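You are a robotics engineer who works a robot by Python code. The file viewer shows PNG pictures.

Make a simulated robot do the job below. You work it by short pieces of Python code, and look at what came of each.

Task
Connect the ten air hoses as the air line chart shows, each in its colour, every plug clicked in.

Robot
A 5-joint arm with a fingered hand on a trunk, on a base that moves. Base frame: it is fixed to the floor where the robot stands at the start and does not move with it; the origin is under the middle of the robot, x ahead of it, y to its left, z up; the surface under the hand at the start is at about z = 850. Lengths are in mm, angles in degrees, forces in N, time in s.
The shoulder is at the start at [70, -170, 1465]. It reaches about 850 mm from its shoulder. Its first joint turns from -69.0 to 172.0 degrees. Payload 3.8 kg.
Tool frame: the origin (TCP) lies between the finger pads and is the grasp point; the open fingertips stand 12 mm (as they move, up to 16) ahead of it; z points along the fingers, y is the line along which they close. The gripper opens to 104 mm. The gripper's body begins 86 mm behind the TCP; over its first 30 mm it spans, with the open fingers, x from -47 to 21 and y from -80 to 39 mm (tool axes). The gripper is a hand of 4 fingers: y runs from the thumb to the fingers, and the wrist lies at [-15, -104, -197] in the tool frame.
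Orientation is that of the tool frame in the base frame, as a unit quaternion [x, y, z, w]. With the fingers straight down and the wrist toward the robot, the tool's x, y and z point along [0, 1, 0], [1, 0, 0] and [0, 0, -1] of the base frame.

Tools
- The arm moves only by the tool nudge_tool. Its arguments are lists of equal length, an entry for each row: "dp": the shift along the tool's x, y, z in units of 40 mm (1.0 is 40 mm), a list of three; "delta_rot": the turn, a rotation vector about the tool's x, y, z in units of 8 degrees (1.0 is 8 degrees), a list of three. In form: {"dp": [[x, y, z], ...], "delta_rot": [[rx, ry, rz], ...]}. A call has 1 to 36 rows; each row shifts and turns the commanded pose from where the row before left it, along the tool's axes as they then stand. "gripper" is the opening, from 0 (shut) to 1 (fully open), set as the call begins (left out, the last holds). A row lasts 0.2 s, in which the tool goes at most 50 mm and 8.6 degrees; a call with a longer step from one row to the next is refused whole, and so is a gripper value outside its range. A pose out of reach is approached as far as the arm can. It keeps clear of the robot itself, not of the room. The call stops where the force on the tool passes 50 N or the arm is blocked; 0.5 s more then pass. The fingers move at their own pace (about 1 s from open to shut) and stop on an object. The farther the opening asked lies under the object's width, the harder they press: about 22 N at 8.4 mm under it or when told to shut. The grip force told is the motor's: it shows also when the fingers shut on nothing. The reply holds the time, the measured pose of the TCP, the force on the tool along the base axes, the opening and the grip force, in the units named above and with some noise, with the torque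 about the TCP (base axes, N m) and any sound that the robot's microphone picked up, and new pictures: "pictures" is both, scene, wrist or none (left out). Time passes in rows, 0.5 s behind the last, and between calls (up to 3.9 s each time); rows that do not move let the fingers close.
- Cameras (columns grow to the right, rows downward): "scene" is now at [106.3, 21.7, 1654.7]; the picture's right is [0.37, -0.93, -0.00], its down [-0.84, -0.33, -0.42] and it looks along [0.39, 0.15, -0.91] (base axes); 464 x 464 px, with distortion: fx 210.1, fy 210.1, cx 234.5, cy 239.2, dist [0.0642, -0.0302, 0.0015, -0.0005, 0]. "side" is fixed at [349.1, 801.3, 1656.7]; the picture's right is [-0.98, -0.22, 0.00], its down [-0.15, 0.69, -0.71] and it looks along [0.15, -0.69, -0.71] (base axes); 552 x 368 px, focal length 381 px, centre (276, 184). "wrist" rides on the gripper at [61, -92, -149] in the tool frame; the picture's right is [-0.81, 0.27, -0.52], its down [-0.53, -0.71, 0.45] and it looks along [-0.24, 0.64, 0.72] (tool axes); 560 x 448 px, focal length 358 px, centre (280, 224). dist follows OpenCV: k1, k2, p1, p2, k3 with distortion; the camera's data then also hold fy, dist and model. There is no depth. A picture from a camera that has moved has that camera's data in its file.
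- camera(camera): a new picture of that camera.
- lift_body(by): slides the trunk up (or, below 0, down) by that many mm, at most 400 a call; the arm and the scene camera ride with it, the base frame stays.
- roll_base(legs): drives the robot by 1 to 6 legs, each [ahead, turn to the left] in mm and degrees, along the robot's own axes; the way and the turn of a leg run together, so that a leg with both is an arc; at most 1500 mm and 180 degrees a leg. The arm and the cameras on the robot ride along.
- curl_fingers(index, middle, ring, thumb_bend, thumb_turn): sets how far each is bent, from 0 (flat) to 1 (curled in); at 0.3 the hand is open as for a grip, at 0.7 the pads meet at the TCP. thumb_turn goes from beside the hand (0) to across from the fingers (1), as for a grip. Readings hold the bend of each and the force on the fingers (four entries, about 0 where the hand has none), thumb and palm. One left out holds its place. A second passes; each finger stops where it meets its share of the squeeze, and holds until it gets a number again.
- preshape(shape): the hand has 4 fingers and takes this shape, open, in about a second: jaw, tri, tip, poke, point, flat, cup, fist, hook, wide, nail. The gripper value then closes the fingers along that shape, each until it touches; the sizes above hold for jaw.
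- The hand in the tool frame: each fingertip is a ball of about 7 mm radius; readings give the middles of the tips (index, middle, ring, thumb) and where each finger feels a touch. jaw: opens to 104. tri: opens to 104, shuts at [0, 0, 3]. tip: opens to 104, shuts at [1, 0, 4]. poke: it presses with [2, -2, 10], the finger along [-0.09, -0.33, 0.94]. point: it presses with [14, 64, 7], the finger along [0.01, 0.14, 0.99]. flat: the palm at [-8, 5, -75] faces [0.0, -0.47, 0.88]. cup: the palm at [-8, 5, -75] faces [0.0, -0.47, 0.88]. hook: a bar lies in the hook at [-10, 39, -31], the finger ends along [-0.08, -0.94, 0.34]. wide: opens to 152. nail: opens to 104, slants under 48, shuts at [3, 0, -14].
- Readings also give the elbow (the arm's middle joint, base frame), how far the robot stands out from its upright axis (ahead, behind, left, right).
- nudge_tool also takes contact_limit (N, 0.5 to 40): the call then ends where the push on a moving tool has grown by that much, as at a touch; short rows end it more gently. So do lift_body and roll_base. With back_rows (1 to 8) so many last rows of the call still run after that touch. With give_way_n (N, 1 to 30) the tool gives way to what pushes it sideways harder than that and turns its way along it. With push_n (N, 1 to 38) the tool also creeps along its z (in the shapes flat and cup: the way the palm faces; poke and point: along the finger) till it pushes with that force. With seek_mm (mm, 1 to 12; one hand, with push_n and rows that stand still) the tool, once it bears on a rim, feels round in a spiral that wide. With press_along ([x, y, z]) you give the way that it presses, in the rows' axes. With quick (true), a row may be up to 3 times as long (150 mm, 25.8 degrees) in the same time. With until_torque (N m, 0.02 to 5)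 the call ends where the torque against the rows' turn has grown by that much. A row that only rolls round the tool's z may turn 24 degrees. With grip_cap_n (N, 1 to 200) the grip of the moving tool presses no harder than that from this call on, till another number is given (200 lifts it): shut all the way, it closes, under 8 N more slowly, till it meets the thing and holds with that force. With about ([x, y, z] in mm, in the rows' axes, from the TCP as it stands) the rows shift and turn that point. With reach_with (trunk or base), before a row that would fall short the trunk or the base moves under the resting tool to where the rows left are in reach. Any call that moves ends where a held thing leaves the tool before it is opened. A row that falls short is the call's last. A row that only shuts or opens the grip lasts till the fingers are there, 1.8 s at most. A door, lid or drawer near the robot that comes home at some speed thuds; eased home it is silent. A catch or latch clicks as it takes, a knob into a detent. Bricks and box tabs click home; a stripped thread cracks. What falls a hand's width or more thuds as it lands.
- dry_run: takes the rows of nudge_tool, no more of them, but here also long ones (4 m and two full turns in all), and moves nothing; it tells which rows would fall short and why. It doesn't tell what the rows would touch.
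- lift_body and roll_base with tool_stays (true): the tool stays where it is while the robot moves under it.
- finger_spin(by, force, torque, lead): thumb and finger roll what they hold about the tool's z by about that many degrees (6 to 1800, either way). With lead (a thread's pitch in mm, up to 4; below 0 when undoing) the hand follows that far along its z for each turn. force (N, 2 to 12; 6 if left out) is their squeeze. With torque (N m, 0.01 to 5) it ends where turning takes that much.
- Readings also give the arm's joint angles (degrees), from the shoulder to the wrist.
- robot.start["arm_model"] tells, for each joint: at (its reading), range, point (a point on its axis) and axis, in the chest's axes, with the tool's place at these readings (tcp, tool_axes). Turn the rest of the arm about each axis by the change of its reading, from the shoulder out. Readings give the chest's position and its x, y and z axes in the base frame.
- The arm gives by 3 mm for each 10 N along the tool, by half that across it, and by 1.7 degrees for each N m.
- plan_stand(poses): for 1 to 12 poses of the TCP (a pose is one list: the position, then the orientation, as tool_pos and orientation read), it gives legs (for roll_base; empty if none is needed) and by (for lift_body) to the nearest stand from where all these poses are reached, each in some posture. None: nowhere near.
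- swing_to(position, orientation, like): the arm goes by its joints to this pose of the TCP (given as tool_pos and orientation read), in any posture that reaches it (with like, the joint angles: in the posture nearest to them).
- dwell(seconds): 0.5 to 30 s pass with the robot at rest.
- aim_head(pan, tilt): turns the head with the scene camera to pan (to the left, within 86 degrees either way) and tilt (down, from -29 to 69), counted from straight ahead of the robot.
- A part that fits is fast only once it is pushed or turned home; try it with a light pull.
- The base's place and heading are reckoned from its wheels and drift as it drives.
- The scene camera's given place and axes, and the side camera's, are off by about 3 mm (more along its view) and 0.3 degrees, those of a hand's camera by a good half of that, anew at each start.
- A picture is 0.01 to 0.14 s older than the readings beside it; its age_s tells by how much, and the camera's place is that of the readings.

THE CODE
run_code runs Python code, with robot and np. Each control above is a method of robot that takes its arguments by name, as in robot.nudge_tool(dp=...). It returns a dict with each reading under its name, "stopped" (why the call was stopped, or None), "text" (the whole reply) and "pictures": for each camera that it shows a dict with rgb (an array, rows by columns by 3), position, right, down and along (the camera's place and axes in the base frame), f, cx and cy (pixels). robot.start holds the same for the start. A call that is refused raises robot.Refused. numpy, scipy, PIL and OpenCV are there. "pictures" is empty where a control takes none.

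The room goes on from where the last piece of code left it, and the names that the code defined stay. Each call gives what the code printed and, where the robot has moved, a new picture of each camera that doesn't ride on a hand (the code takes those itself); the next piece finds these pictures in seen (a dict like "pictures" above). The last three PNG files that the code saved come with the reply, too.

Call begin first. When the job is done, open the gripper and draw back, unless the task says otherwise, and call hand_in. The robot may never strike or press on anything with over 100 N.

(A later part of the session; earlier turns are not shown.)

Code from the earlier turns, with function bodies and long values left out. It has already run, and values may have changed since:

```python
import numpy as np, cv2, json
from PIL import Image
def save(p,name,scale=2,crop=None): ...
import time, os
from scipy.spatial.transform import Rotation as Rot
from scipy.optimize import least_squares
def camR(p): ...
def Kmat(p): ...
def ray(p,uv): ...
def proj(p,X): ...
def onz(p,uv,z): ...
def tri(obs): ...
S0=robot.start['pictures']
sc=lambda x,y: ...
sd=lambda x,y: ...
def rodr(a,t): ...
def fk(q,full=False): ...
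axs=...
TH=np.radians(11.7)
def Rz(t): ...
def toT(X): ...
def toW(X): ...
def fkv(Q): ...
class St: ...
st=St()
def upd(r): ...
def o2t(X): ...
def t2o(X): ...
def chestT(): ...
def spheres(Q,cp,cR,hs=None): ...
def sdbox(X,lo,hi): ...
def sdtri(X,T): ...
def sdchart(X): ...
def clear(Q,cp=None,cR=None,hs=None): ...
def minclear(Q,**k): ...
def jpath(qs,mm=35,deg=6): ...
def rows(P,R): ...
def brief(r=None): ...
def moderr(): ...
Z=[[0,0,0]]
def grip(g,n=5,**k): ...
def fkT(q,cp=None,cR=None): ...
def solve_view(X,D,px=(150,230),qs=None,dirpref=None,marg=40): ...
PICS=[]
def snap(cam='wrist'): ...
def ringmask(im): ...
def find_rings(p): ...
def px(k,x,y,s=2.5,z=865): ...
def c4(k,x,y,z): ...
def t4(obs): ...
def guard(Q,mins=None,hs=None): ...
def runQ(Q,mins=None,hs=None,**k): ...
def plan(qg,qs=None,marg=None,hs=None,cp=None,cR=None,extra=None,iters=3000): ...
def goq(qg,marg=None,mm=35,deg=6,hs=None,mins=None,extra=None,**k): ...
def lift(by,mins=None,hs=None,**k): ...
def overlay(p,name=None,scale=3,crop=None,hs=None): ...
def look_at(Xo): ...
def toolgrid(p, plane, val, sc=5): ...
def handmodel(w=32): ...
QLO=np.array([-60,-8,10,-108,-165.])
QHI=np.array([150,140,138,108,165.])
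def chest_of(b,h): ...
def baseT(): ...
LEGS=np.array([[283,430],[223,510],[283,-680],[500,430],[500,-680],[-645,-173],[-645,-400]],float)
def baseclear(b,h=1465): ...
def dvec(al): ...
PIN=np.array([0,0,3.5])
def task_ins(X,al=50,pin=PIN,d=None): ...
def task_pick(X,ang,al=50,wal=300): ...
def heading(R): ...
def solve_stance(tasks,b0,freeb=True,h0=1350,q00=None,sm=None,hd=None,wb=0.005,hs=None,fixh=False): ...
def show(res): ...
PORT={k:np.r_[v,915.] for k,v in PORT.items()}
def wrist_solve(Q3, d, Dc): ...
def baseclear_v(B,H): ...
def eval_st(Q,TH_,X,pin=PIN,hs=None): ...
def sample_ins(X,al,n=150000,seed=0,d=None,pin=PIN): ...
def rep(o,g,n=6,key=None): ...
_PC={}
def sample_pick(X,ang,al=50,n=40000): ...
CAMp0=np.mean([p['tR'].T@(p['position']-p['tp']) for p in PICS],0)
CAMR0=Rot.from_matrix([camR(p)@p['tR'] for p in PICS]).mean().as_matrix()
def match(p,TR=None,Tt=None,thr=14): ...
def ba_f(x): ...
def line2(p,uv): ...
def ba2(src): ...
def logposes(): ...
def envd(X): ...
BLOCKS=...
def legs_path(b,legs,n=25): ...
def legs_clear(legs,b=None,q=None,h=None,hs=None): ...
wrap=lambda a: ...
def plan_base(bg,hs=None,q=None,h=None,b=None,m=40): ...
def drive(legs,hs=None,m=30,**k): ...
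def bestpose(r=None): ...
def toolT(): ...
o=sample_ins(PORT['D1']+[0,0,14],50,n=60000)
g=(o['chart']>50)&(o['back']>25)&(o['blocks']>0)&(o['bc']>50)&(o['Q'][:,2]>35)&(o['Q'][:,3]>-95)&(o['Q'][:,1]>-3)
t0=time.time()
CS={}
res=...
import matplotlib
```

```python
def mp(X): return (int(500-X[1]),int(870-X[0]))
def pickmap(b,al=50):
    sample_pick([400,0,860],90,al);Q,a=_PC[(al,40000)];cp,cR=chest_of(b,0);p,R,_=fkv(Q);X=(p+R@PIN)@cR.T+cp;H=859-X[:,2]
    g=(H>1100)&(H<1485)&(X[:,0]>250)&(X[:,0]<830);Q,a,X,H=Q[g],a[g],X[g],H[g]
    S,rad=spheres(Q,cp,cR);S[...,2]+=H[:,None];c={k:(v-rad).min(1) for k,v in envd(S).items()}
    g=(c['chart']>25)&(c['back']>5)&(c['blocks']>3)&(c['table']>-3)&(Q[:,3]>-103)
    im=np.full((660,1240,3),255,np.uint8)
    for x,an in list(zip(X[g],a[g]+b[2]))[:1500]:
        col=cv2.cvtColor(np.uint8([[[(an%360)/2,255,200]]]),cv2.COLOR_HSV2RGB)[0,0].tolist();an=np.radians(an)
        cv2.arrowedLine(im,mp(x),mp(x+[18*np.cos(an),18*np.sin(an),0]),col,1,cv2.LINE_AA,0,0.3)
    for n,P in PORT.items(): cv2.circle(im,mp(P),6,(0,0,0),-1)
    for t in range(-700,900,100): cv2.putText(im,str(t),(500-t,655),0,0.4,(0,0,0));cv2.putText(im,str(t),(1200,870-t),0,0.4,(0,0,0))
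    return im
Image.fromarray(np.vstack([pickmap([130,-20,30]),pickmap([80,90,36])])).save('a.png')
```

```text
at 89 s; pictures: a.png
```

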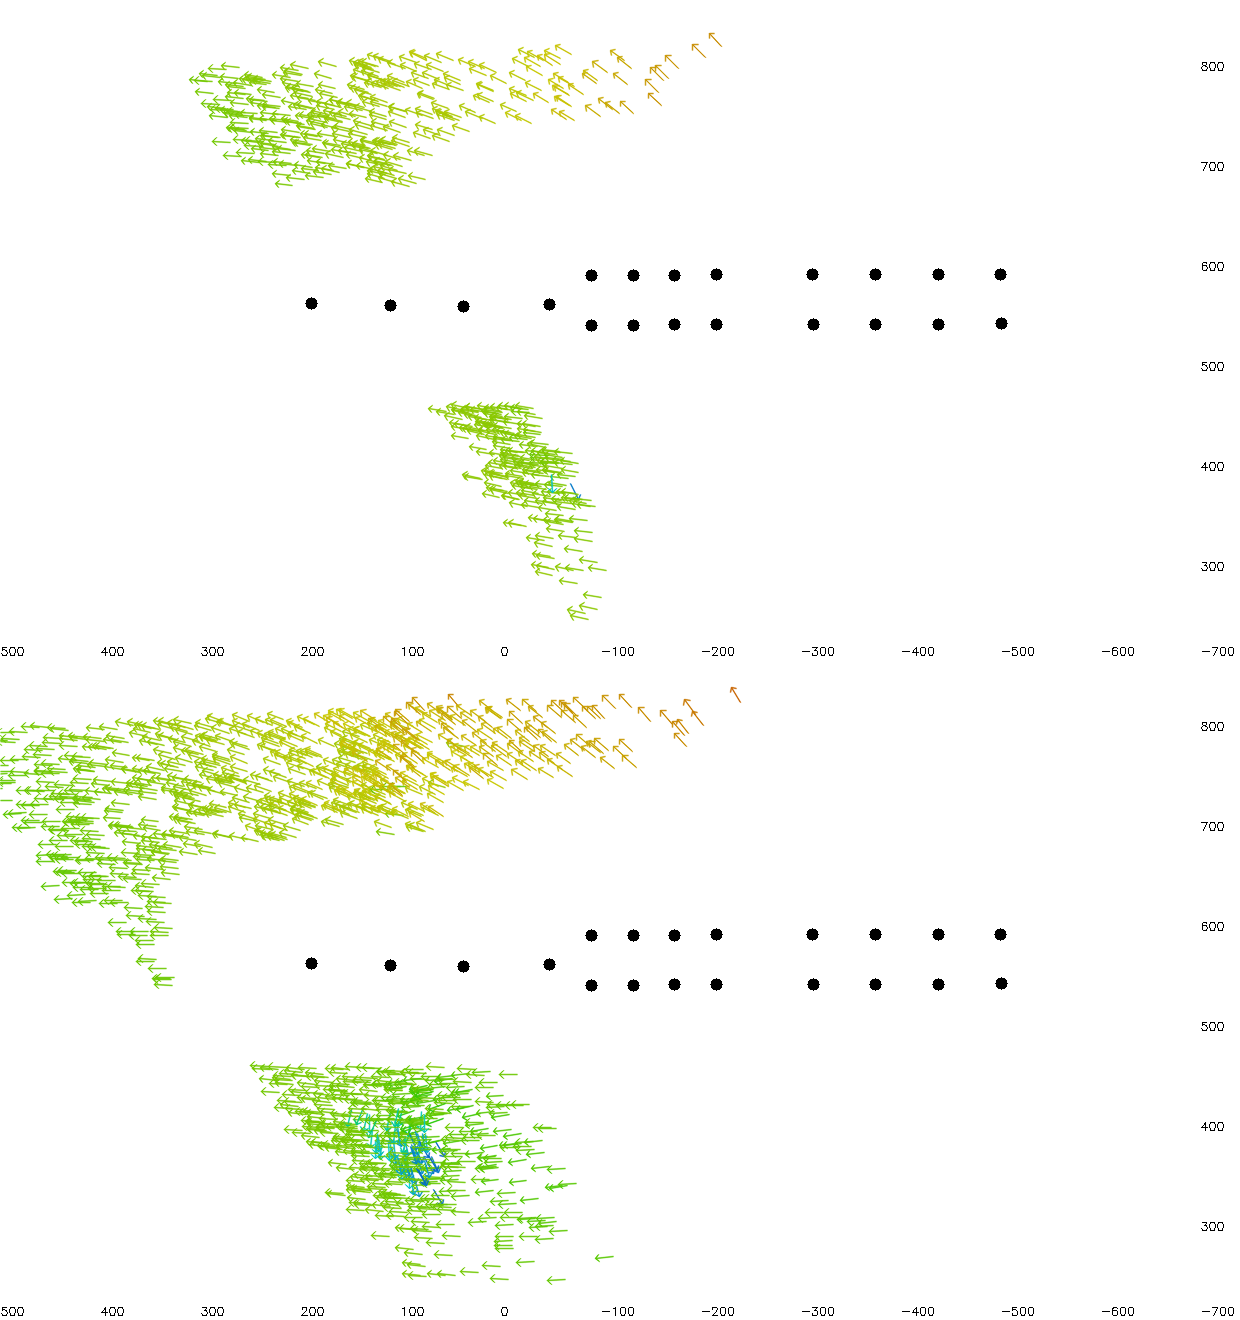

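```python
QT=np.array([15,0,125,-65,40.])
goq(QT);brief()
legs,cl=plan_base([-150,263,47]);print(legs,cl)
r=drive([[-200,0]])
save(robot.camera(camera='side')['pictures']['side'],'a.png',4,(330,180,552,368))
```

```text
t 96.0 stop None | T [ 559.92 -256.47 1267.4 ] q [ 14.9   0.3 124.9 -64.6  40.5] h 1464.2 F [-0.3, -0.4, -0.2] w 31.7 ff 0.0 
[[0.0, -25.488533262941644], [-287.8774783040474, 0.0], [0.0, 84.18853326294163], [120.0, 0.0]] {'table': 252.19585951422994, 'chart': 123.5155506216928, 'back': 267.6939372998071, 'right': 214.79147762485638, 'blocks': 334.4982402047026, 'base': 92.44135807746346}
t 97.4 stop None | T [ 358.03 -216.5  1270.6 ] q [ 14.9   0.4 124.9 -64.5  40.5] h 1464.3 F [-0.8, 0.7, 0.4] w 31.7 ff 0.0 
   base [-198.75   43.3   -11.6 ]
at 97 s; pictures: scene, side, a.png
```

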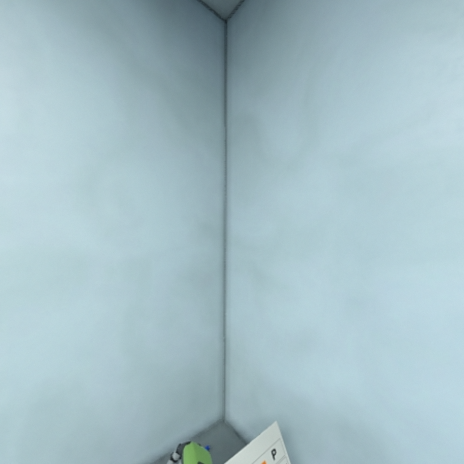

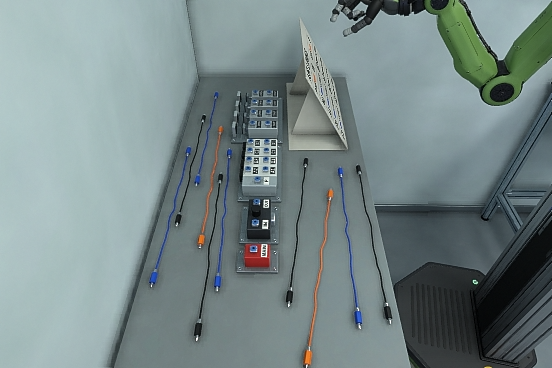

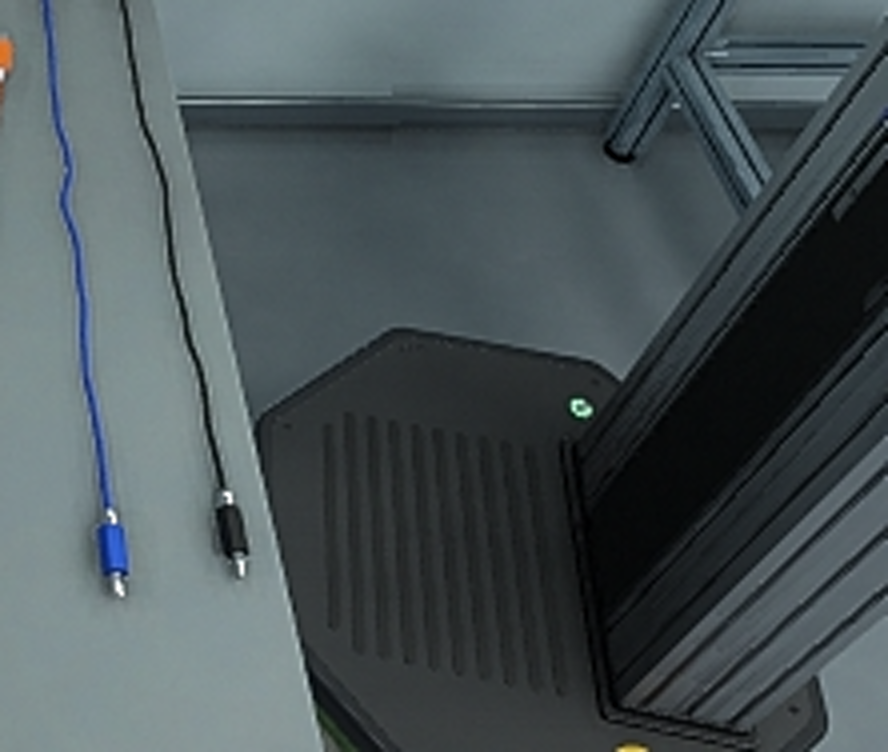

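```python
for z in(230,280):
    print([ (onz(S0['side'],(330+x/4,180+y/4),z)-np.r_[st.base[:2],0])[:2].round() for x,y in [(395,328),(598,360),(257,420),(305,655),(828,715),(608,718),(562,440),(752,742)]])
def baseclear_v(B,H):
    th=np.radians(B[:,2]);c,s=np.cos(th),np.sin(th)
    def tow(P): P=np.array(P,float);return np.stack([B[:,0,None]+c[:,None]*P[:,0]-s[:,None]*P[:,1],B[:,1,None]+s[:,None]*P[:,0]+c[:,None]*P[:,1]],-1)
    dl=np.linalg.norm(LEGS[None]-B[:,None,:2],axis=-1).min(1)-330-25
    col=tow([[-50,-115],[-50,115],[-230,-115],[-230,115]])
    tab=(np.where(col[...,1]>440,187,237)-col[...,0]).min(1)
    G=np.array([[x,y,z] for x in(-50,60,175) for y in(-130,0,130) for z in(-150,-60)]);g=np.concatenate([tow(G[:,:2]),(H[:,None]+G[:,2])[...,None]],-1)
    return np.stack([dl,B[:,1]+730-330,tab,sdchart(g).min(1),H-150-930],1)
def baseclear(b,h=1465): return baseclear_v(np.array([b],float),np.array([h],float))[0]
LEGS=np.array([[283,430],[223,510],[283,-680],[400,430],[500,430],[500,-680],[-600,-130],[-600,-400],[-600,-250]],float)
res=solve_stance([task_pick([331,326,859],90),task_ins(PORT['D1']+[0,0,14])],[-130,263,45],q00=[[-27,25,91,-13,83],[-27,62,48,-34,50]],h0=1420,sm={'chart':50});show(res)
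legs,cl=plan_base(res[0]);print(legs,cl)
```

```text
[array([ 102., -266.]), array([-110., -272.]), array([ 250., -118.]), array([205., 124.]), array([-257.,   76.]), array([-62., 122.]), array([ -59., -163.]), array([-185.,  116.])]
[array([ 118., -229.]), array([ -86., -234.]), array([260., -86.]), array([217., 147.]), array([-229.,  101.]), array([-40., 146.]), array([ -37., -129.]), array([-159.,  140.])]
base [-129.71  262.8    45.29] cost 0.0 [ 75.71 662.8  320.15 653.45 385.  ]
    q [-29.  23.  95. -15.  80.] h 1431 err 0.0 hd 41 [1, 358, 474, 693, 129]
    q [ -8.  57.  38. -48.  42.] h 1406 err 0.0 hd -61 [66, 50, 244, 507, 3]
[[0.0, 84.14039301944393], [230.09978652256447, 0.0], [0.0, -27.247014682293695]] {'table': 259.010706367192, 'chart': 155.51342646748367, 'back': 402.85277592420744, 'right': 447.194919096239, 'blocks': 346.7826565345104, 'base': 75.71042226084336}
at 97 s; pictures: none, as the robot has not moved
```

```python
r=drive(legs)
def solve_view(X,D,px=(150,230),qs=None,dirpref=None,marg=None,wd=60):
    X=np.array(X,float);n=np.array([(px[0]-280)/358.3,(px[1]-224)/358.3,1]);n/=np.linalg.norm(n);nt=CAMR0.T@n
    qs=st.q if qs is None else np.array(qs,float);mg={'chart':45,'back':35,'right':45,'table':50,'blocks':50};mg.update(marg or {})
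    def f(q):
        p,R=fkT(q);c=p+R@CAMp0;e=c+R@nt*D-X;n_=R@nt;res=list(e-0.7*n_*(e@n_))
        res+=[20*max(0,mg[k]-v[0]) for k,v in clear(q).items()]
        if dirpref is not None: res+=list(wd*(R@nt-np.array(dirpref)/np.linalg.norm(dirpref)))
        return np.r_[res,0.05*(q-qs)]
    lo=np.maximum(QLO,[-55,-5,18,-103,-160]);hi=np.minimum(QHI,[140,135,132,103,160])
    s=least_squares(f,np.clip(qs,lo+1e-3,hi-1e-3),bounds=(lo,hi));p,R=fkT(s.x)
    return s.x,s.fun[:3],R@nt
CAMp0=np.mean([fk(p['q'])[1].T@(p['position']-fk(p['q'])[0]-p['cp']) for p in PICS],0);print(CAMp0)
st.camx=np.zeros(6)
def setcam(p):
    # camera pose in the odometry frame from the blended tool pose and the calibrated mount
    dR=Rot.from_rotvec(st.camx[3:]/1000).as_matrix();Rc=dR@CAMR0@p['bR'].T
    p['position']=p['bp']+p['bR']@(CAMp0+CAMR0.T@st.camx[:3]);p['right'],p['down'],p['along']=Rc
def addpic(r,cam='wrist'):
    p=dict(r['pictures'][cam]);p.update(tp=st.p.copy(),tR=st.R.copy(),q=st.q.copy(),epoch=st.epoch,cp=st.cp.copy(),cam=cam,tips=st.tips.copy(),pos0=np.array(p['position']),Rc=camR(p),TR=st.TR.copy(),Tt=st.Tt.copy())
    p['bp'],p['bR']=bestpose();p['bp']=0.87*p['bp']+0.13*(p['pos0']-p['bR']@CAMp0)
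    if cam=='wrist': setcam(p)
    PICS.append(p);return len(PICS)-1
for p in PICS:
    pf,Rf=fk(p['q']);p['pos0']=np.array(p['position']);p['bR']=Rf;p['bp']=0.74*(pf+p['cp'])+0.13*p['tp']+0.13*(p['pos0']-Rf@CAMp0);setcam(p)
def snap(cam='wrist'): return addpic(upd(robot.nudge_tool(dp=Z,delta_rot=Z,pictures=cam)),cam)
for X,D,dp_ in [([570,90,910],330,[0.3,0,-1]),([570,-100,910],300,[0.3,-0.3,-1]),([331,326,857],250,[0.2,0.2,-1])]:
    q,e,d=solve_view(X,D,dirpref=dp_,qs=[10,30,80,-60,0]);print(q,e,d,minclear(q))
```

```text
t 104.2 stop None | T [ 405.73  577.93 1268.7 ] q [ 14.9   0.3 124.9 -64.6  40.5] h 1464.5 F [0.1, -0.1, 0.1] w 31.7 ff 0.1 
   base [-124.51  259.75   43.7 ]
[  62.47  -92.17 -150.28]
[  -9.98   32.01  106.65  -95.06 -158.39] [-0.77  1.86 -1.07] [ 0.51 -0.31 -0.8 ] {'table': 123, 'chart': 338, 'back': 369, 'right': 726, 'blocks': 97}
[ 40.54  42.69  18.   -64.93 -89.29] [ 1.94  0.93 -0.86] [ 0.14 -0.6  -0.79] {'table': 123, 'chart': 266, 'back': 202, 'right': 712, 'blocks': 50}
[ -12.64   -0.1   111.93  -89.07 -157.92] [-0.34  0.38 -0.01] [ 0.25  0.13 -0.96] {'table': 55, 'chart': 488, 'back': 544, 'right': 840, 'blocks': 254}
at 104 s; pictures: scene, side
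```

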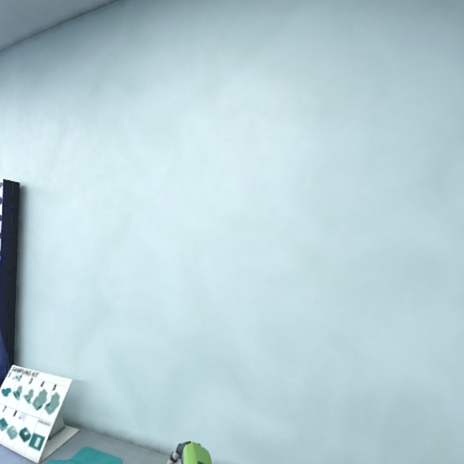

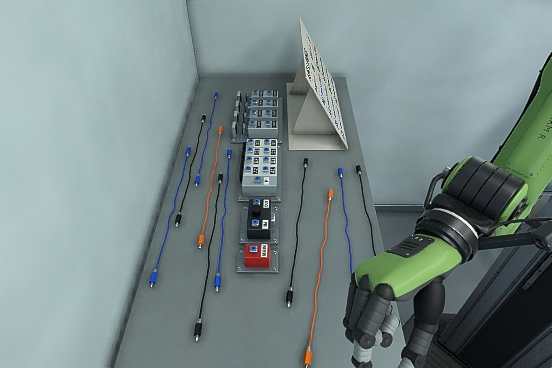

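```python
BLOCKS.append(([480,600,850],[720,830,940]))
def solve_view(X,D,px=(150,230),qs=None,dirpref=None,marg=None,wd=60,wq=(0.1,0.1,0.1,0.1,0.3),wD=0.3):
    X=np.array(X,float);n=np.array([(px[0]-280)/358.3,(px[1]-224)/358.3,1]);n/=np.linalg.norm(n);nt=CAMR0.T@n
    qs=st.q if qs is None else np.array(qs,float);mg={'chart':45,'back':35,'right':45,'table':50,'blocks':50};mg.update(marg or {})
    def f(q):
        p,R=fkT(q);c=p+R@CAMp0;e=c+R@nt*D-X;n_=R@nt;res=list(e-(1-wD)*n_*(e@n_))
        res+=[20*max(0,mg[k]-v[0]) for k,v in clear(q).items()]
        if dirpref is not None: res+=list(wd*(R@nt-np.array(dirpref)/np.linalg.norm(dirpref)))
        return np.r_[res,np.array(wq)*(q-qs)]
    lo=np.maximum(QLO,[-55,-5,18,-103,-160]);hi=np.minimum(QHI,[140,135,132,103,160])
    s=least_squares(f,np.clip(qs,lo+1e-3,hi-1e-3),bounds=(lo,hi));p,R=fkT(s.x)
    return s.x,s.fun[:3],R@nt
def annotate(k,name=None,scale=2,crop=None,pts=None):
    p=PICS[k];im=cv2.resize(p['rgb'],None,fx=scale,fy=scale,interpolation=cv2.INTER_CUBIC)
    for n,X in {**PORT,**(pts or {})}.items():
        Xo=t2o(X)
        if (Xo-p['position'])@p['along']<30: continue
        uv=proj(p,Xo)*scale
        if np.abs(uv).max()<5000: cv2.drawMarker(im,(int(uv[0]),int(uv[1])),(255,0,0),cv2.MARKER_CROSS,9,1);cv2.putText(im,n,(int(uv[0])+8,int(uv[1])-8),0,0.45,(255,255,0))
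    if crop: im=im[int(crop[1]*scale):int(crop[3]*scale),int(crop[0]*scale):int(crop[2]*scale)]
    if name: Image.fromarray(im).save(name)
    return im
ks=[]
for X,D,dp_,qs in [([570,110,910],300,[0.3,0,-1],[10,30,70,-70,20]),([570,-60,910],300,[0.3,-0.5,-1],[10,45,50,-70,20])]:
    q,e,d=solve_view(X,D,dirpref=dp_,qs=qs);print(q,e,d,minclear(q));goq(q);brief();ks.append(snap())
for k,n in zip(ks,'ab'): annotate(k,n+'.png')
```

```text
[  0.48  44.83  93.69 -86.07  11.26] [ 0.64  2.21 -2.52] [ 0.48 -0.46 -0.75] {'table': 180, 'chart': 303, 'back': 259, 'right': 720, 'blocks': 103}
t 108.2 stop None | T [ 542.16  124.75 1045.  ] q [  0.4  44.8  93.9 -86.1  11.3] h 1463.5 F [-0.6, 0.2, 0.2] w 31.7 ff 0.0 
[ 11.86  49.24  61.97 -83.93   1.89] [ 1.59  0.78 -1.71] [ 0.19 -0.7  -0.69] {'table': 174, 'chart': 233, 'back': 203, 'right': 712, 'blocks': 110}
t 110.1 stop None | T [ 574.66  -16.68 1040.4 ] q [ 11.8  49.2  61.6 -83.6   1.7] h 1465.0 F [0.1, -1.0, 0.6] w 31.7 ff 0.0
at 110 s; pictures: scene, side, a.png, b.png
```

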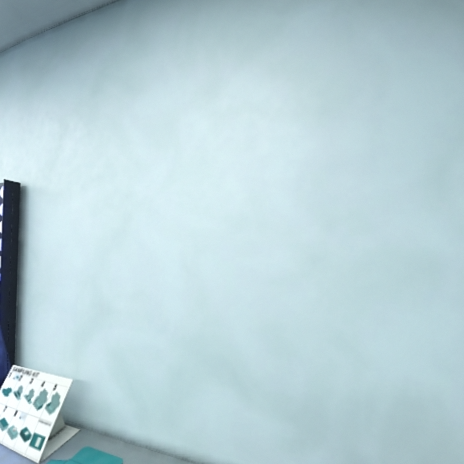

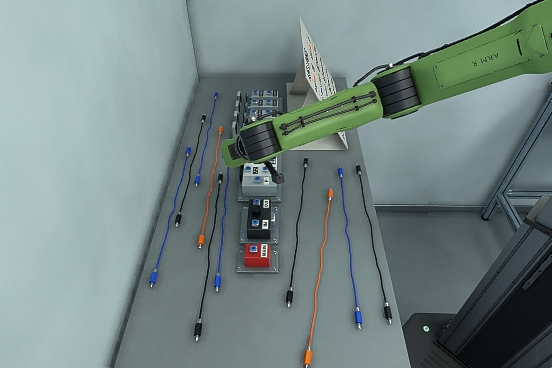

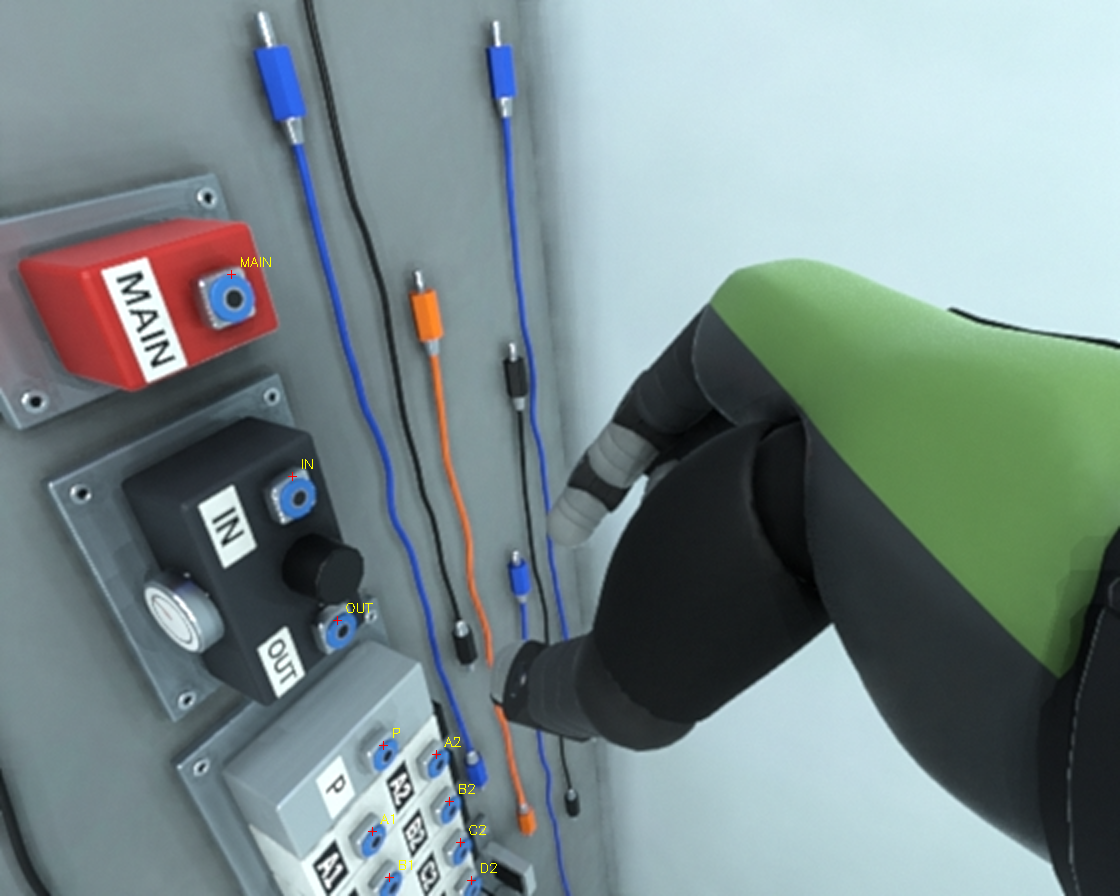

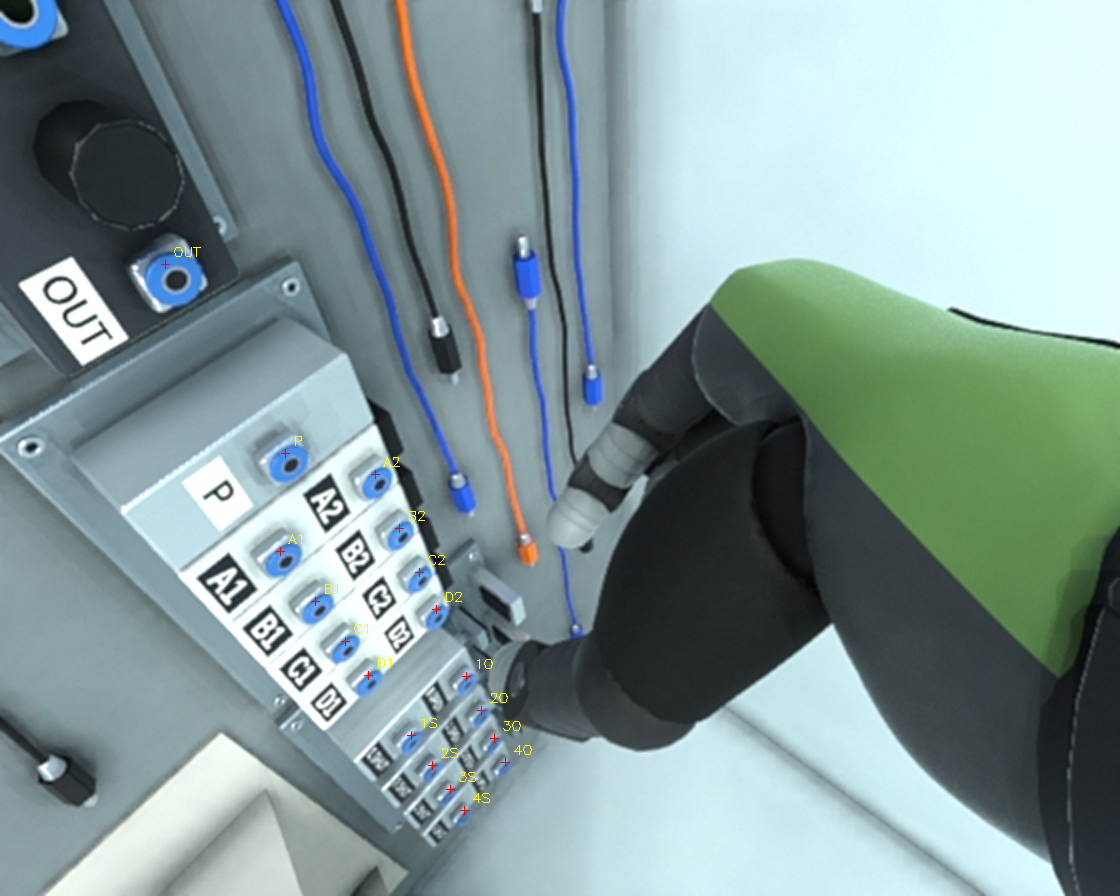

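```python
st.used=set()
def getobs(k,thr=14):
    p=PICS[k]
    if 'obs' not in p:
        out=[]
        for o in find_rings(p):
            X=o2t(onz(p,o['uv']+0.5,PORT['A1'][2]-st.Tt[2]));n=min(PORT,key=lambda n:np.linalg.norm(PORT[n][:2]-X[:2]))
            dist=(t2o(PORT[n])-p['position'])@p['along']
            if np.linalg.norm(PORT[n][:2]-X[:2])<thr and n not in st.used and 12<o['D']*dist/358.3<24: out.append((n,o['uv']+0.5))
        p['obs']=out
    return p['obs']
def camT_par(p,camx):
    dR=Rot.from_rotvec(camx[3:]/1000).as_matrix();return p['bp']+p['bR']@(CAMp0+CAMR0.T@camx[:3]),dR@CAMR0@p['bR'].T
def full_ba(ks=None):
    ks=[k for k in range(len(PICS)) if PICS[k]['cam']=='wrist' and len(getobs(k))>1] if ks is None else ks
    eps=sorted({PICS[k]['epoch'] for k in ks});nm=list(PORT);last={e:[PICS[k] for k in ks if PICS[k]['epoch']==e][-1] for e in eps}
    def f(x):
        camx=x[:6];P=np.c_[x[7:47].reshape(-1,2),np.full(20,x[6])];EP=x[47:47+4*len(eps)].reshape(-1,4);E=x[47+4*len(eps):].reshape(-1,6)
        res=[camx/[2,2,2,4,4,4]*0.2,(E/[.3,.3,.3,.6,.6,.6]*0.2).ravel(),(P[:,:2]-np.array([PORT[n][:2] for n in nm])).ravel()*0.005,EP[:,3]*1.0]
        for i,k in enumerate(ks):
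            p=PICS[k];e=EP[eps.index(p['epoch'])]
            TR,Tt=(Rz(-TH),np.zeros(3)) if p['epoch']==0 else (Rz(np.radians(e[2])),np.array([e[0],e[1],e[3]]))
            c0,Rc=camT_par(p,camx);X=(P[[nm.index(n) for n,_ in p['obs']]]-Tt)@TR;c=(X-c0)@Rc.T;c=c+E[i,:3]+np.cross(E[i,3:]/1000,c)
            res.append((358.3*c[:,:2]/c[:,2:]+[280,224]-np.array([uv for _,uv in p['obs']])).ravel())
        return np.concatenate(res)
    e0=[[*last[e].get('Tt',np.zeros(3))[:2],np.degrees(np.arctan2(last[e].get('TR',Rz(-TH))[1,0],last[e].get('TR',Rz(-TH))[0,0])),0] for e in eps]
    s=least_squares(f,np.r_[st.camx,PORT['A1'][2],np.array([PORT[n][:2] for n in nm]).ravel(),np.ravel(e0),np.zeros(6*len(ks))],loss='soft_l1',f_scale=0.4,max_nfev=40)
    x=s.x;C=np.linalg.pinv(s.jac.T@s.jac)*0.2**2;print('rms',np.sqrt(np.mean(s.fun**2)).round(3),'cam',x[:6],'z',x[6],'sd',np.sqrt(np.diag(C))[:7])
    st.camx=x[:6].copy()
    for n,X in zip(nm,x[7:47].reshape(-1,2)): PORT[n]=np.r_[X,x[6]]
    EP=x[47:47+4*len(eps)].reshape(-1,4)
    if eps[-1]==st.epoch and st.epoch: e=EP[-1];st.TR,st.Tt=Rz(np.radians(e[2])),np.array([e[0],e[1],e[3]])
    for p in PICS:
        if p['cam']=='wrist': setcam(p)
    print(EP[-3:]);return s
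s=full_ba();print({n:X[:2].round(1).tolist() for n,X in PORT.items()},[len(p['obs']) for p in PICS])
ks=[]
for X,D,dp_,qs in [([400,320,857],330,[0.4,0.1,-1],[-10,10,100,-70,30]),([331,326,857],220,[0.3,0.5,-1],[-20,15,100,-50,60])]:
    q,e,d=solve_view(X,D,dirpref=dp_,qs=qs);print(q,e,d,minclear(q));goq(q);brief();ks.append(snap())
for k,n in zip(ks,'ab'): annotate(k,n+'.png')
```

```text
rms 0.068 cam [-0.69  1.09  0.97 -2.72  2.85 -2.54] z 909.4739228467803 sd [0.43 0.55 0.59 1.2  1.21 1.39 1.09]
[[  7.05 -12.06  -3.18  -0.  ]
 [  1.4    2.72 -11.22  -0.1 ]]
{'MAIN': [564.3, 187.8], 'IN': [564.5, 107.5], 'OUT': [564.6, 37.6], 'P': [566.8, -48.7], 'A1': [545.8, -90.9], 'B1': [545.9, -132.9], 'C1': [546.2, -175.0], 'D1': [546.2, -217.1], 'A2': [595.9, -90.7], 'B2': [596.0, -132.8], 'C2': [596.2, -174.9], 'D2': [596.3, -217.0], '1S': [546.2, -313.6], '2S': [546.5, -376.7], '3S': [546.8, -439.7], '4S': [547.0, -502.8], '1O': [596.3, -313.4], '2O': [596.5, -376.5], '3O': [596.8, -439.7], '4O': [597.0, -502.6]} [8, 13, 7, 8, 6, 4, 5, 6]
[-20.21  31.93 125.57 -82.22  34.47] [-0.22  0.63 -0.88] [ 0.47  0.01 -0.88] {'table': 146, 'chart': 343, 'back': 441, 'right': 696, 'blocks': 180}
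t 113.0 stop None | T [ 359.05  260.76 1013.4 ] q [-19.6  31.7 126.  -83.5  34.2] h 1464.3 F [0.1, -0.1, 0.3] w 31.7 ff 0.1 
[-36.32  33.94 109.88 -37.39  56.65] [-3.9  -2.43  8.36] [ 0.45  0.32 -0.83] {'table': 50, 'chart': 346, 'back': 474, 'right': 638, 'blocks': 150}
t 115.2 stop None | T [325.43 237.76 908.5 ] q [-35.9  33.7 108.8 -36.4  56.2] h 1464.4 F [0.5, 0.5, 0.1] w 31.7 ff 0.1
at 115 s; pictures: scene, side, a.png, b.png
```

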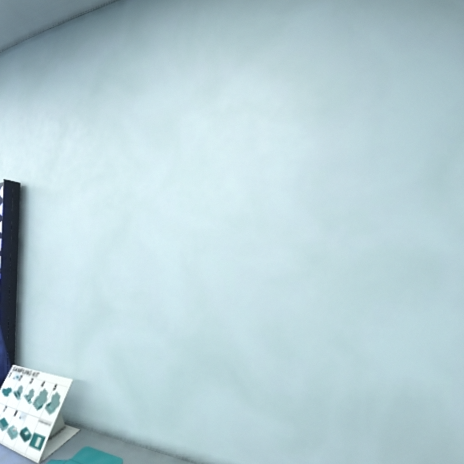

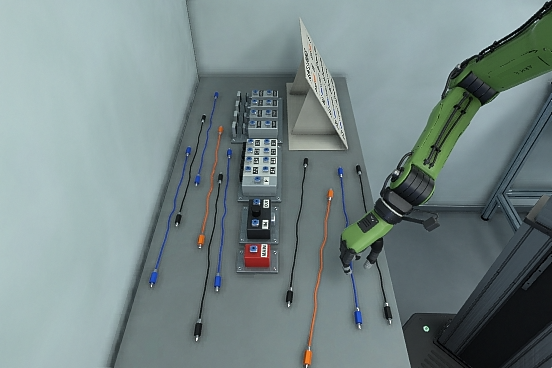

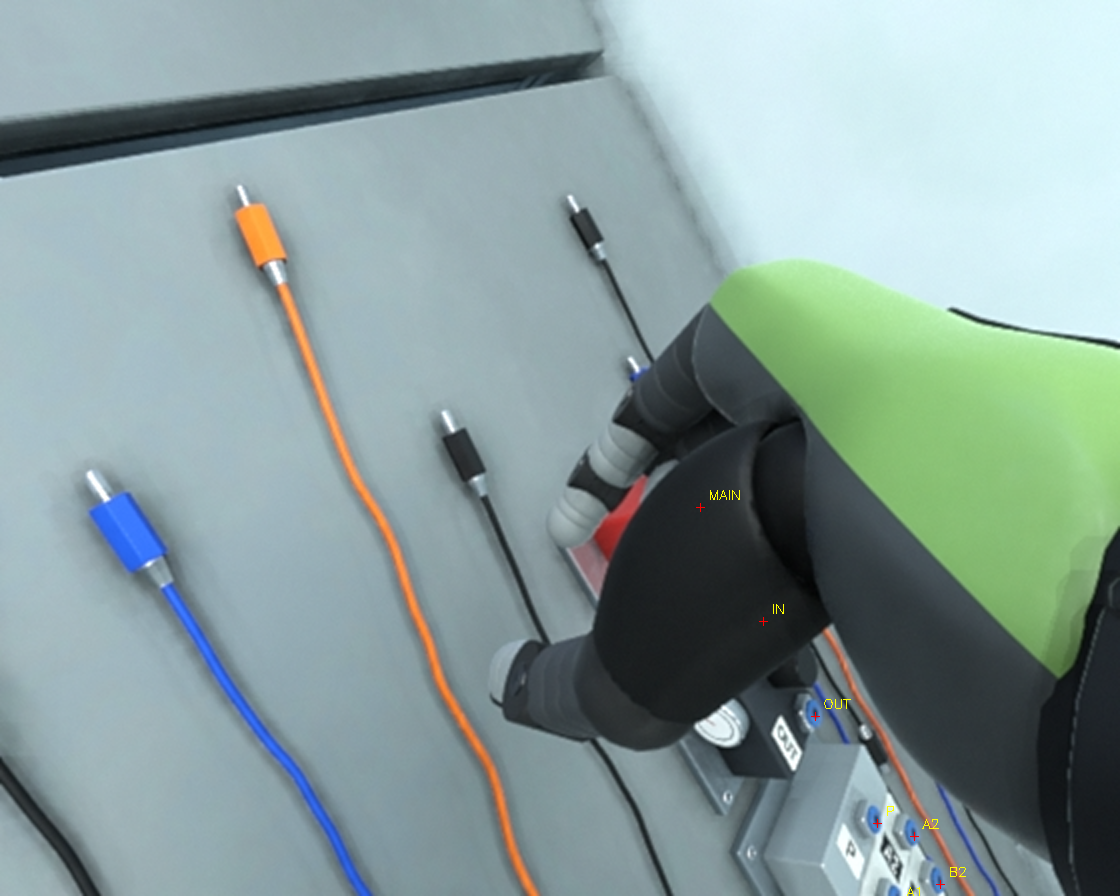

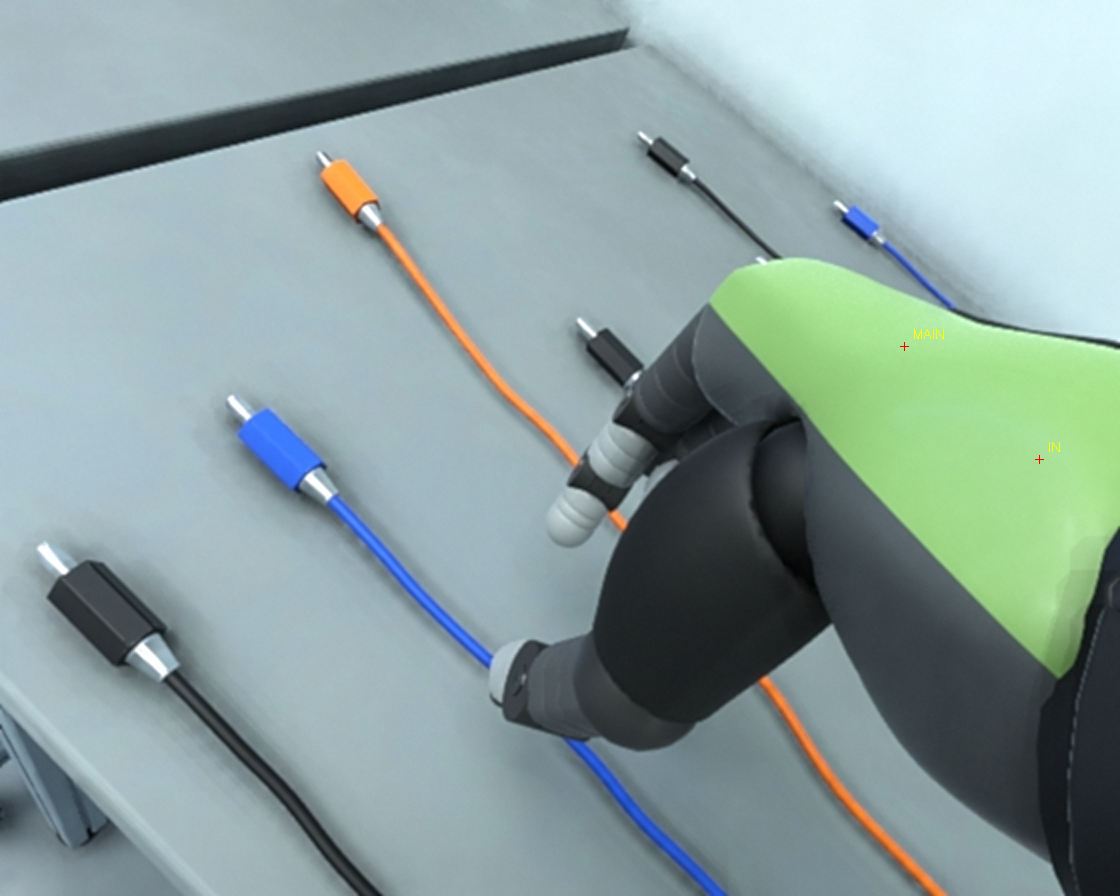

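```python
from scipy.ndimage import map_coordinates, gaussian_filter
from scipy.spatial import ConvexHull
DIM=np.array([26.,7.5,12.,2.9,10.,4.6,3.0]) # body length, hex radius, stem length, stem radius, collar length, collar radii
def plug_parts(D):
    Lb,Rb,Ls,rs,Lc,r1,r2=D;a6=np.arange(6)*np.pi/3;a=np.arange(16)*np.pi/8
    ring=lambda s,r,a:np.c_[np.full(len(a),s),r*np.cos(a),r*np.sin(a)]
    return [np.vstack([ring(Lb/2,Rb,a6),ring(-Lb/2,Rb,a6)]),np.vstack([ring(Lb/2,rs,a),ring(Lb/2+Ls-1,rs,a),ring(Lb/2+Ls,rs-0.8,a)]),np.vstack([ring(-Lb/2,r1,a),ring(-Lb/2-Lc,r2,a)])]
def pj(p,X):
    if 'dist' in p: return np.atleast_2d(proj(p,X))
    c=(X-p['position'])@camR(p).T;return p['f']*c[:,:2]/c[:,2:]+[p['cx'],p['cy']]
def plug_edges(p,c,R,D,step=1.0):
    parts=plug_parts(D);U=[pj(p,c+V@R.T) for V in parts];H=[ConvexHull(u) for u in U];out=[]
    toward=(p['position']-c)@R[:,0]
    for i,(V,u,h) in enumerate(zip(parts,U,H)):
        vs=h.vertices
        for a,b in zip(vs,np.roll(vs,-1)):
            if i>0 and abs(abs(V[a,0])-D[0]/2)<1e-6 and abs(abs(V[b,0])-D[0]/2)<1e-6: continue
            if i==2 and V[a,0]<-D[0]/2-1 and V[b,0]<-D[0]/2-1 and toward<-40: continue
            e=u[b]-u[a];L=np.linalg.norm(e)
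            if L<0.3: continue
            n=np.array([e[1],-e[0]])/L;m=max(1,int(round(L/step)))
            for t in (np.arange(m)+.5)/m:
                x=u[a]+e*t;hid=False
                for j in range(3):
                    if j==i or (i>0 and j>0): continue
                    if (H[j].equations[:,:2]@x+H[j].equations[:,2]).max()<0.6 and (i>0 or (j==1 and toward>0) or (j==2 and toward<0)): hid=True
                if not hid: out.append((i,a,b,t,n[0],n[1],x[0],x[1],min(1,L/m)))
    return np.array(out)
def edge_search(p,E,rng_):
    if 'f32' not in p: p['f32']=np.sqrt(p['rgb'].astype(np.float32)/255+0.01)
    ts=np.arange(-rng_-.5,rng_+.51,0.25);P=E[:,None,6:8]+ts[None,:,None]*E[:,None,4:6]-0.5
    I=np.stack([map_coordinates(p['f32'][...,c],[P[...,1],P[...,0]],order=1,mode='nearest') for c in range(3)],-1)
    G=np.linalg.norm(I[:,4:]-I[:,:-4],axis=-1);tt=ts[2:-2];Gs=G*np.exp(-0.5*(tt/(rng_*0.9))**2);j=Gs.argmax(1)
    W=np.maximum(G-0.6*G[np.arange(len(j)),j][:,None],0)*(np.abs(np.arange(len(tt))[None]-j[:,None])<=4)
    off=(W*tt).sum(1)/(W.sum(1)+1e-9);g=G[np.arange(len(j)),j]
    wt=np.clip((g-0.015)/0.05,0,1)*E[:,8];ins=(E[:,6]>2)&(E[:,6]<p['rgb'].shape[1]-2)&(E[:,7]>2)&(E[:,7]<p['rgb'].shape[0]-2)
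    return E[:,6:8]+off[:,None]*E[:,4:6],wt*ins
def hand_occ(p,uv,X,pad=1.0):
    # image points hidden by the fingers (sphere model)
    if p.get('cam')!='wrist': return np.zeros(len(uv),bool)
    ti,tt=p['tips'][0],p['tips'][3];chains=[[(ti,7.3),([ti[0]+2,ti[1]*.8+13,-10],7.5),([4,ti[1]*.45+26,-30],9),([7,32,-78],12)],[(tt,8.5),([tt[0],tt[1]*.8-14,-14],10),([0,tt[1]*.45-27,-45],13),([0,-35,-75],18)]]
    occ=np.zeros(len(uv),bool);dX=(X-p['position'])@p['along']
    for ch in chains:
        for (a,ra),(b,rb) in zip(ch[:-1],ch[1:]):
            for t in np.linspace(0,1,6):
                c=p['bp']+p['bR']@(np.array(a)*(1-t)+np.array(b)*t);d=(c-p['position'])@p['along']
                occ|=(np.linalg.norm(uv-pj(p,c[None])[0],axis=1)<(ra*(1-t)+rb*t+pad)*358.3/d)&(d<dX+3)
    return occ
def fit_generic(views,pose,x0,prior=None,rs=(6,4,2.5,1.5,1.5),occ=True):
    # views: list of (picture,id); pose(x,id,picture)->c,R,D in the picture's odometry frame
    x=np.array(x0,float)
    for rng_ in rs:
        data=[]
        for p,i in views:
            c,R,D=pose(x,i,p);E=plug_edges(p,c,R,D);T,w=edge_search(p,E,rng_)
            off=np.cumsum([0]+[len(v) for v in plug_parts(D)])[E[:,0].astype(int)];ia=off+E[:,1].astype(int);ib=off+E[:,2].astype(int)
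            V=np.vstack(plug_parts(D));X=c+(V[ia]*(1-E[:,3:4])+V[ib]*E[:,3:4])@R.T
            if occ: w=w*~hand_occ(p,E[:,6:8],X)
            data.append((p,i,E,T,w,ia,ib))
        def f(x):
            res=[]
            for p,i,E,T,w,ia,ib in data:
                c,R,D=pose(x,i,p);V=np.vstack(plug_parts(D));u=pj(p,c+V@R.T);u=u[ia]*(1-E[:,3:4])+u[ib]*E[:,3:4]
                res.append(np.sqrt(w)*((u-T)*E[:,4:6]).sum(1))
            if prior is not None: res.append(prior(x))
            return np.concatenate(res)
        s=least_squares(f,x,loss='cauchy',f_scale=max(0.35,rng_/5),max_nfev=15);x=s.x
    ww=np.concatenate([d[4] for d in data]);r_=s.fun[:len(ww)][ww>0.3]
    return x,dict(inl=round(float(np.mean(np.abs(r_)<0.6)),2),n=len(r_),sd=np.sqrt(np.diag(np.linalg.pinv(s.jac.T@s.jac)))*0.7)
def Rplug(yaw,pitch=0,roll=0): return Rot.from_euler('ZYX',[yaw,pitch,roll],degrees=True).as_matrix()
def draw_plug(p,c,R,D=None,half=42,scale=6,col=(255,0,255),ctr=None):
    D=DIM if D is None else D;u0=pj(p,c[None])[0] if ctr is None else ctr;M=np.array([[scale,0,-(u0[0]-.5-half)*scale],[0,scale,-(u0[1]-.5-half)*scale]])
    im=cv2.warpAffine(p['rgb'],M,(2*half*scale,2*half*scale),flags=cv2.INTER_CUBIC)
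    for e in plug_edges(p,c,R,D,1.5): cv2.circle(im,tuple(((e[6:8]-u0+half)*scale).round().astype(int).tolist()),1,col,-1)
    return im
def pTR(p): return p.get('TR',Rz(-TH)),p.get('Tt',np.zeros(3))
for p in PICS:
    if p['epoch']==st.epoch: p['TR'],p['Tt']=st.TR.copy(),st.Tt.copy()
def tpt(p,uv,z):
    TR,Tt=pTR(p);return TR@onz(p,uv,z-Tt[2])+Tt
def init2(p,tip,back,z=856.5):
    a=tpt(p,tip,z);b=tpt(p,back,z);d=(a-b)/np.linalg.norm(a-b);c=(a+b)/2-d*1.0;return [c[0],c[1],np.degrees(np.arctan2(d[1],d[0]))]
ini=[init2(PICS[4],(333/4,720/4+80),(310/4,420/4+80)),init2(PICS[5],(578/4,847/4+80),(530/4,587/4+80)),init2(PICS[9],(116,199),(167,250)),init2(PICS[9],(160,76),(190,113)),init2(PICS[5],(657/4,302/4+80),(645/4,47/4+80))]
print(np.array(ini))
views=[(PICS[3],0),(PICS[4],0),(PICS[5],1),(PICS[8],2),(PICS[9],2),(PICS[8],3),(PICS[9],3),(PICS[5],4)]
def pose(x,i,p):
    TR,Tt=pTR(p);y=x[8+3*i:11+3*i];return TR.T@(np.array([y[0],y[1],x[7]])-Tt),TR.T@Rplug(y[2]),x[:7]
x,info=fit_generic(views,pose,np.r_[DIM,856.5,np.ravel(ini)],rs=(5,4,3,2,1.5,1.5));print(x[:8],x[8:].reshape(-1,3),info)
ims=[draw_plug(p,*pose(x,i,p),half=48,scale=4) for p,i in views];Image.fromarray(np.vstack([np.hstack(ims[:4]),np.hstack(ims[4:])])).save('a.png')
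```

```text
[[ 423.22 -178.56  -97.44]
 [ 319.57 -134.15  -92.34]
 [ 329.85  331.81   88.48]
 [ 445.05  420.72   78.05]
 [ 359.6   -39.01 -100.27]]
[ 25.64   7.26  11.82   2.66  10.67   4.51   2.68 855.75] [[ 423.18 -178.81  -96.75]
 [ 319.72 -134.16  -91.42]
 [ 329.93  331.2    88.77]
 [ 444.56  418.66   79.83]
 [ 359.26  -39.15 -100.04]] {'inl': 0.81, 'n': 1371, 'sd': array([0.12, 0.03, 0.17, 0.06, 0.13, 0.13, 0.16, 0.27, 0.04, 0.08, 0.15, 0.12, 0.13, 0.28, 0.11, 0.12, 0.23, 0.26, 0.23, 0.58, 0.09, 0.18, 0.33])}
at 115 s; pictures: a.png
```

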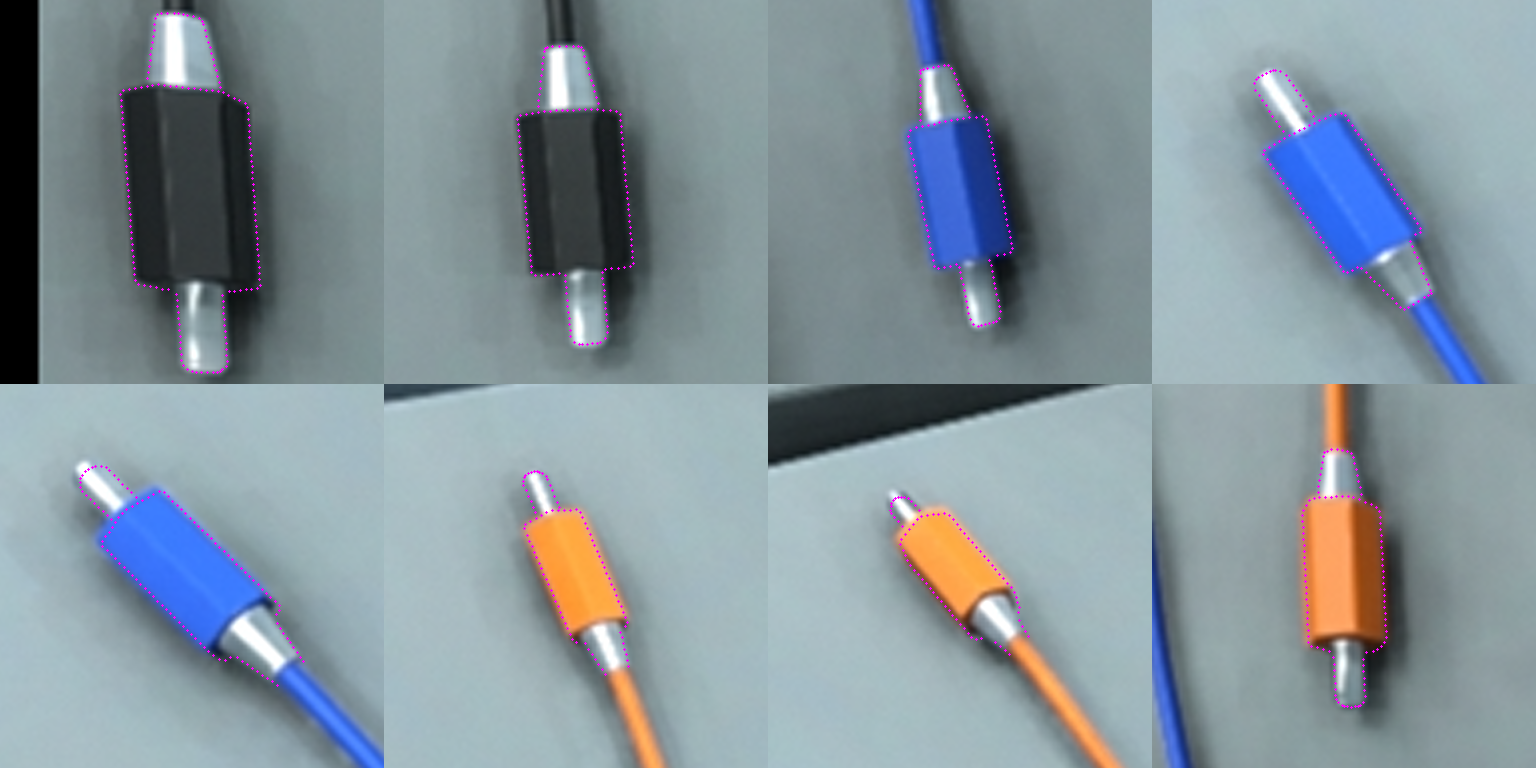

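```python
DIM=np.array([26.,7.35,12.,2.7,10.5,4.5,2.7]);ZP=856.3
def ik(task,qs=None,h=None,freeh=False):
    cp,cR=chestT();qs=st.q if qs is None else qs
    if h is not None: cp=cp.copy();cp[2]=h
    if freeh:
        s=least_squares(lambda x:np.r_[task(*fkT(x[:5],np.r_[cp[:2],x[5]],cR)),1e-3*(x[5]-cp[2])],np.r_[np.clip(qs,QLO+.01,QHI-.01),np.clip(cp[2],1101,1485)],bounds=(np.r_[QLO,1100],np.r_[QHI,1486]),x_scale=[1,1,1,1,1,8]);return s.x[:5],s.x[5],np.linalg.norm(s.fun[:-1])
    s=least_squares(lambda q:np.r_[task(*fkT(q,cp,cR)),1e-3*(q-qs)],np.clip(qs,QLO+.01,QHI-.01),bounds=(QLO,QHI));return s.x,np.linalg.norm(s.fun[:-5])
def alpha_of(R,sg=1): return sg*np.degrees(np.arctan2(-R[2,2],sg*R[2,0]))
def cart(taskf,n,qs=None):
    Q=[st.q.copy() if qs is None else qs]
    for i in range(1,n+1):
        q,e=ik(taskf(i/n),Q[-1])
        if e>0.5: raise Exception(f'ik {e} at {i}/{n} {q}')
        Q.append(q)
    return np.array(Q)
def pinT(): p,R=toolT();return p+R@PIN
def fit_table(ks,x0,rs=(8,5,3,2,1.5),free=False):
    def pose(x,i,p):
        TR,Tt=pTR(p);return TR.T@(np.array([x[0],x[1],x[3]])-Tt),TR.T@Rplug(x[2],x[4],x[5]),DIM
    sg=np.array([3,6,15]) if free else np.array([.2,.3,1])
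    x,info=fit_generic([(PICS[k],0) for k in ks],pose,np.r_[x0[:3],ZP,0,0] if len(x0)<6 else x0,prior=lambda x:(x[3:]-[ZP,0,0])/sg,rs=rs)
    return x,info,np.hstack([draw_plug(PICS[k],*pose(x,0,PICS[k]),half=60,scale=4) for k in ks])
pl=np.array([329.9,331.5,88.7])
q,h,e=ik(task_pick([pl[0],pl[1],858.5],pl[2]),[-29,23,95,-15,80],freeh=True);print(q,h,e)
q1,e=ik(task_pick([pl[0],pl[1],858.5+30],pl[2],wal=0),q,h=h);print(q1,e)
lift(h-st.cp[2]) if clear(st.q)['table'][0]+h-st.cp[2]>12 else print('too low')
brief()
```

```text
[-26.7   19.97  91.95 -13.77  77.05] 1445.4755964921803 0.0002901959216538325
[-29.57  22.84  96.91 -12.74  82.59] 5.6902021755068655e-06
t 116.4 stop None | T [324.74 237.9  890.1 ] q [-35.9  33.7 108.9 -36.6  56.2] h 1445.6 F [0.7, -0.3, 0.0] w 31.7 ff 0.1
at 116 s; pictures: scene, side
```

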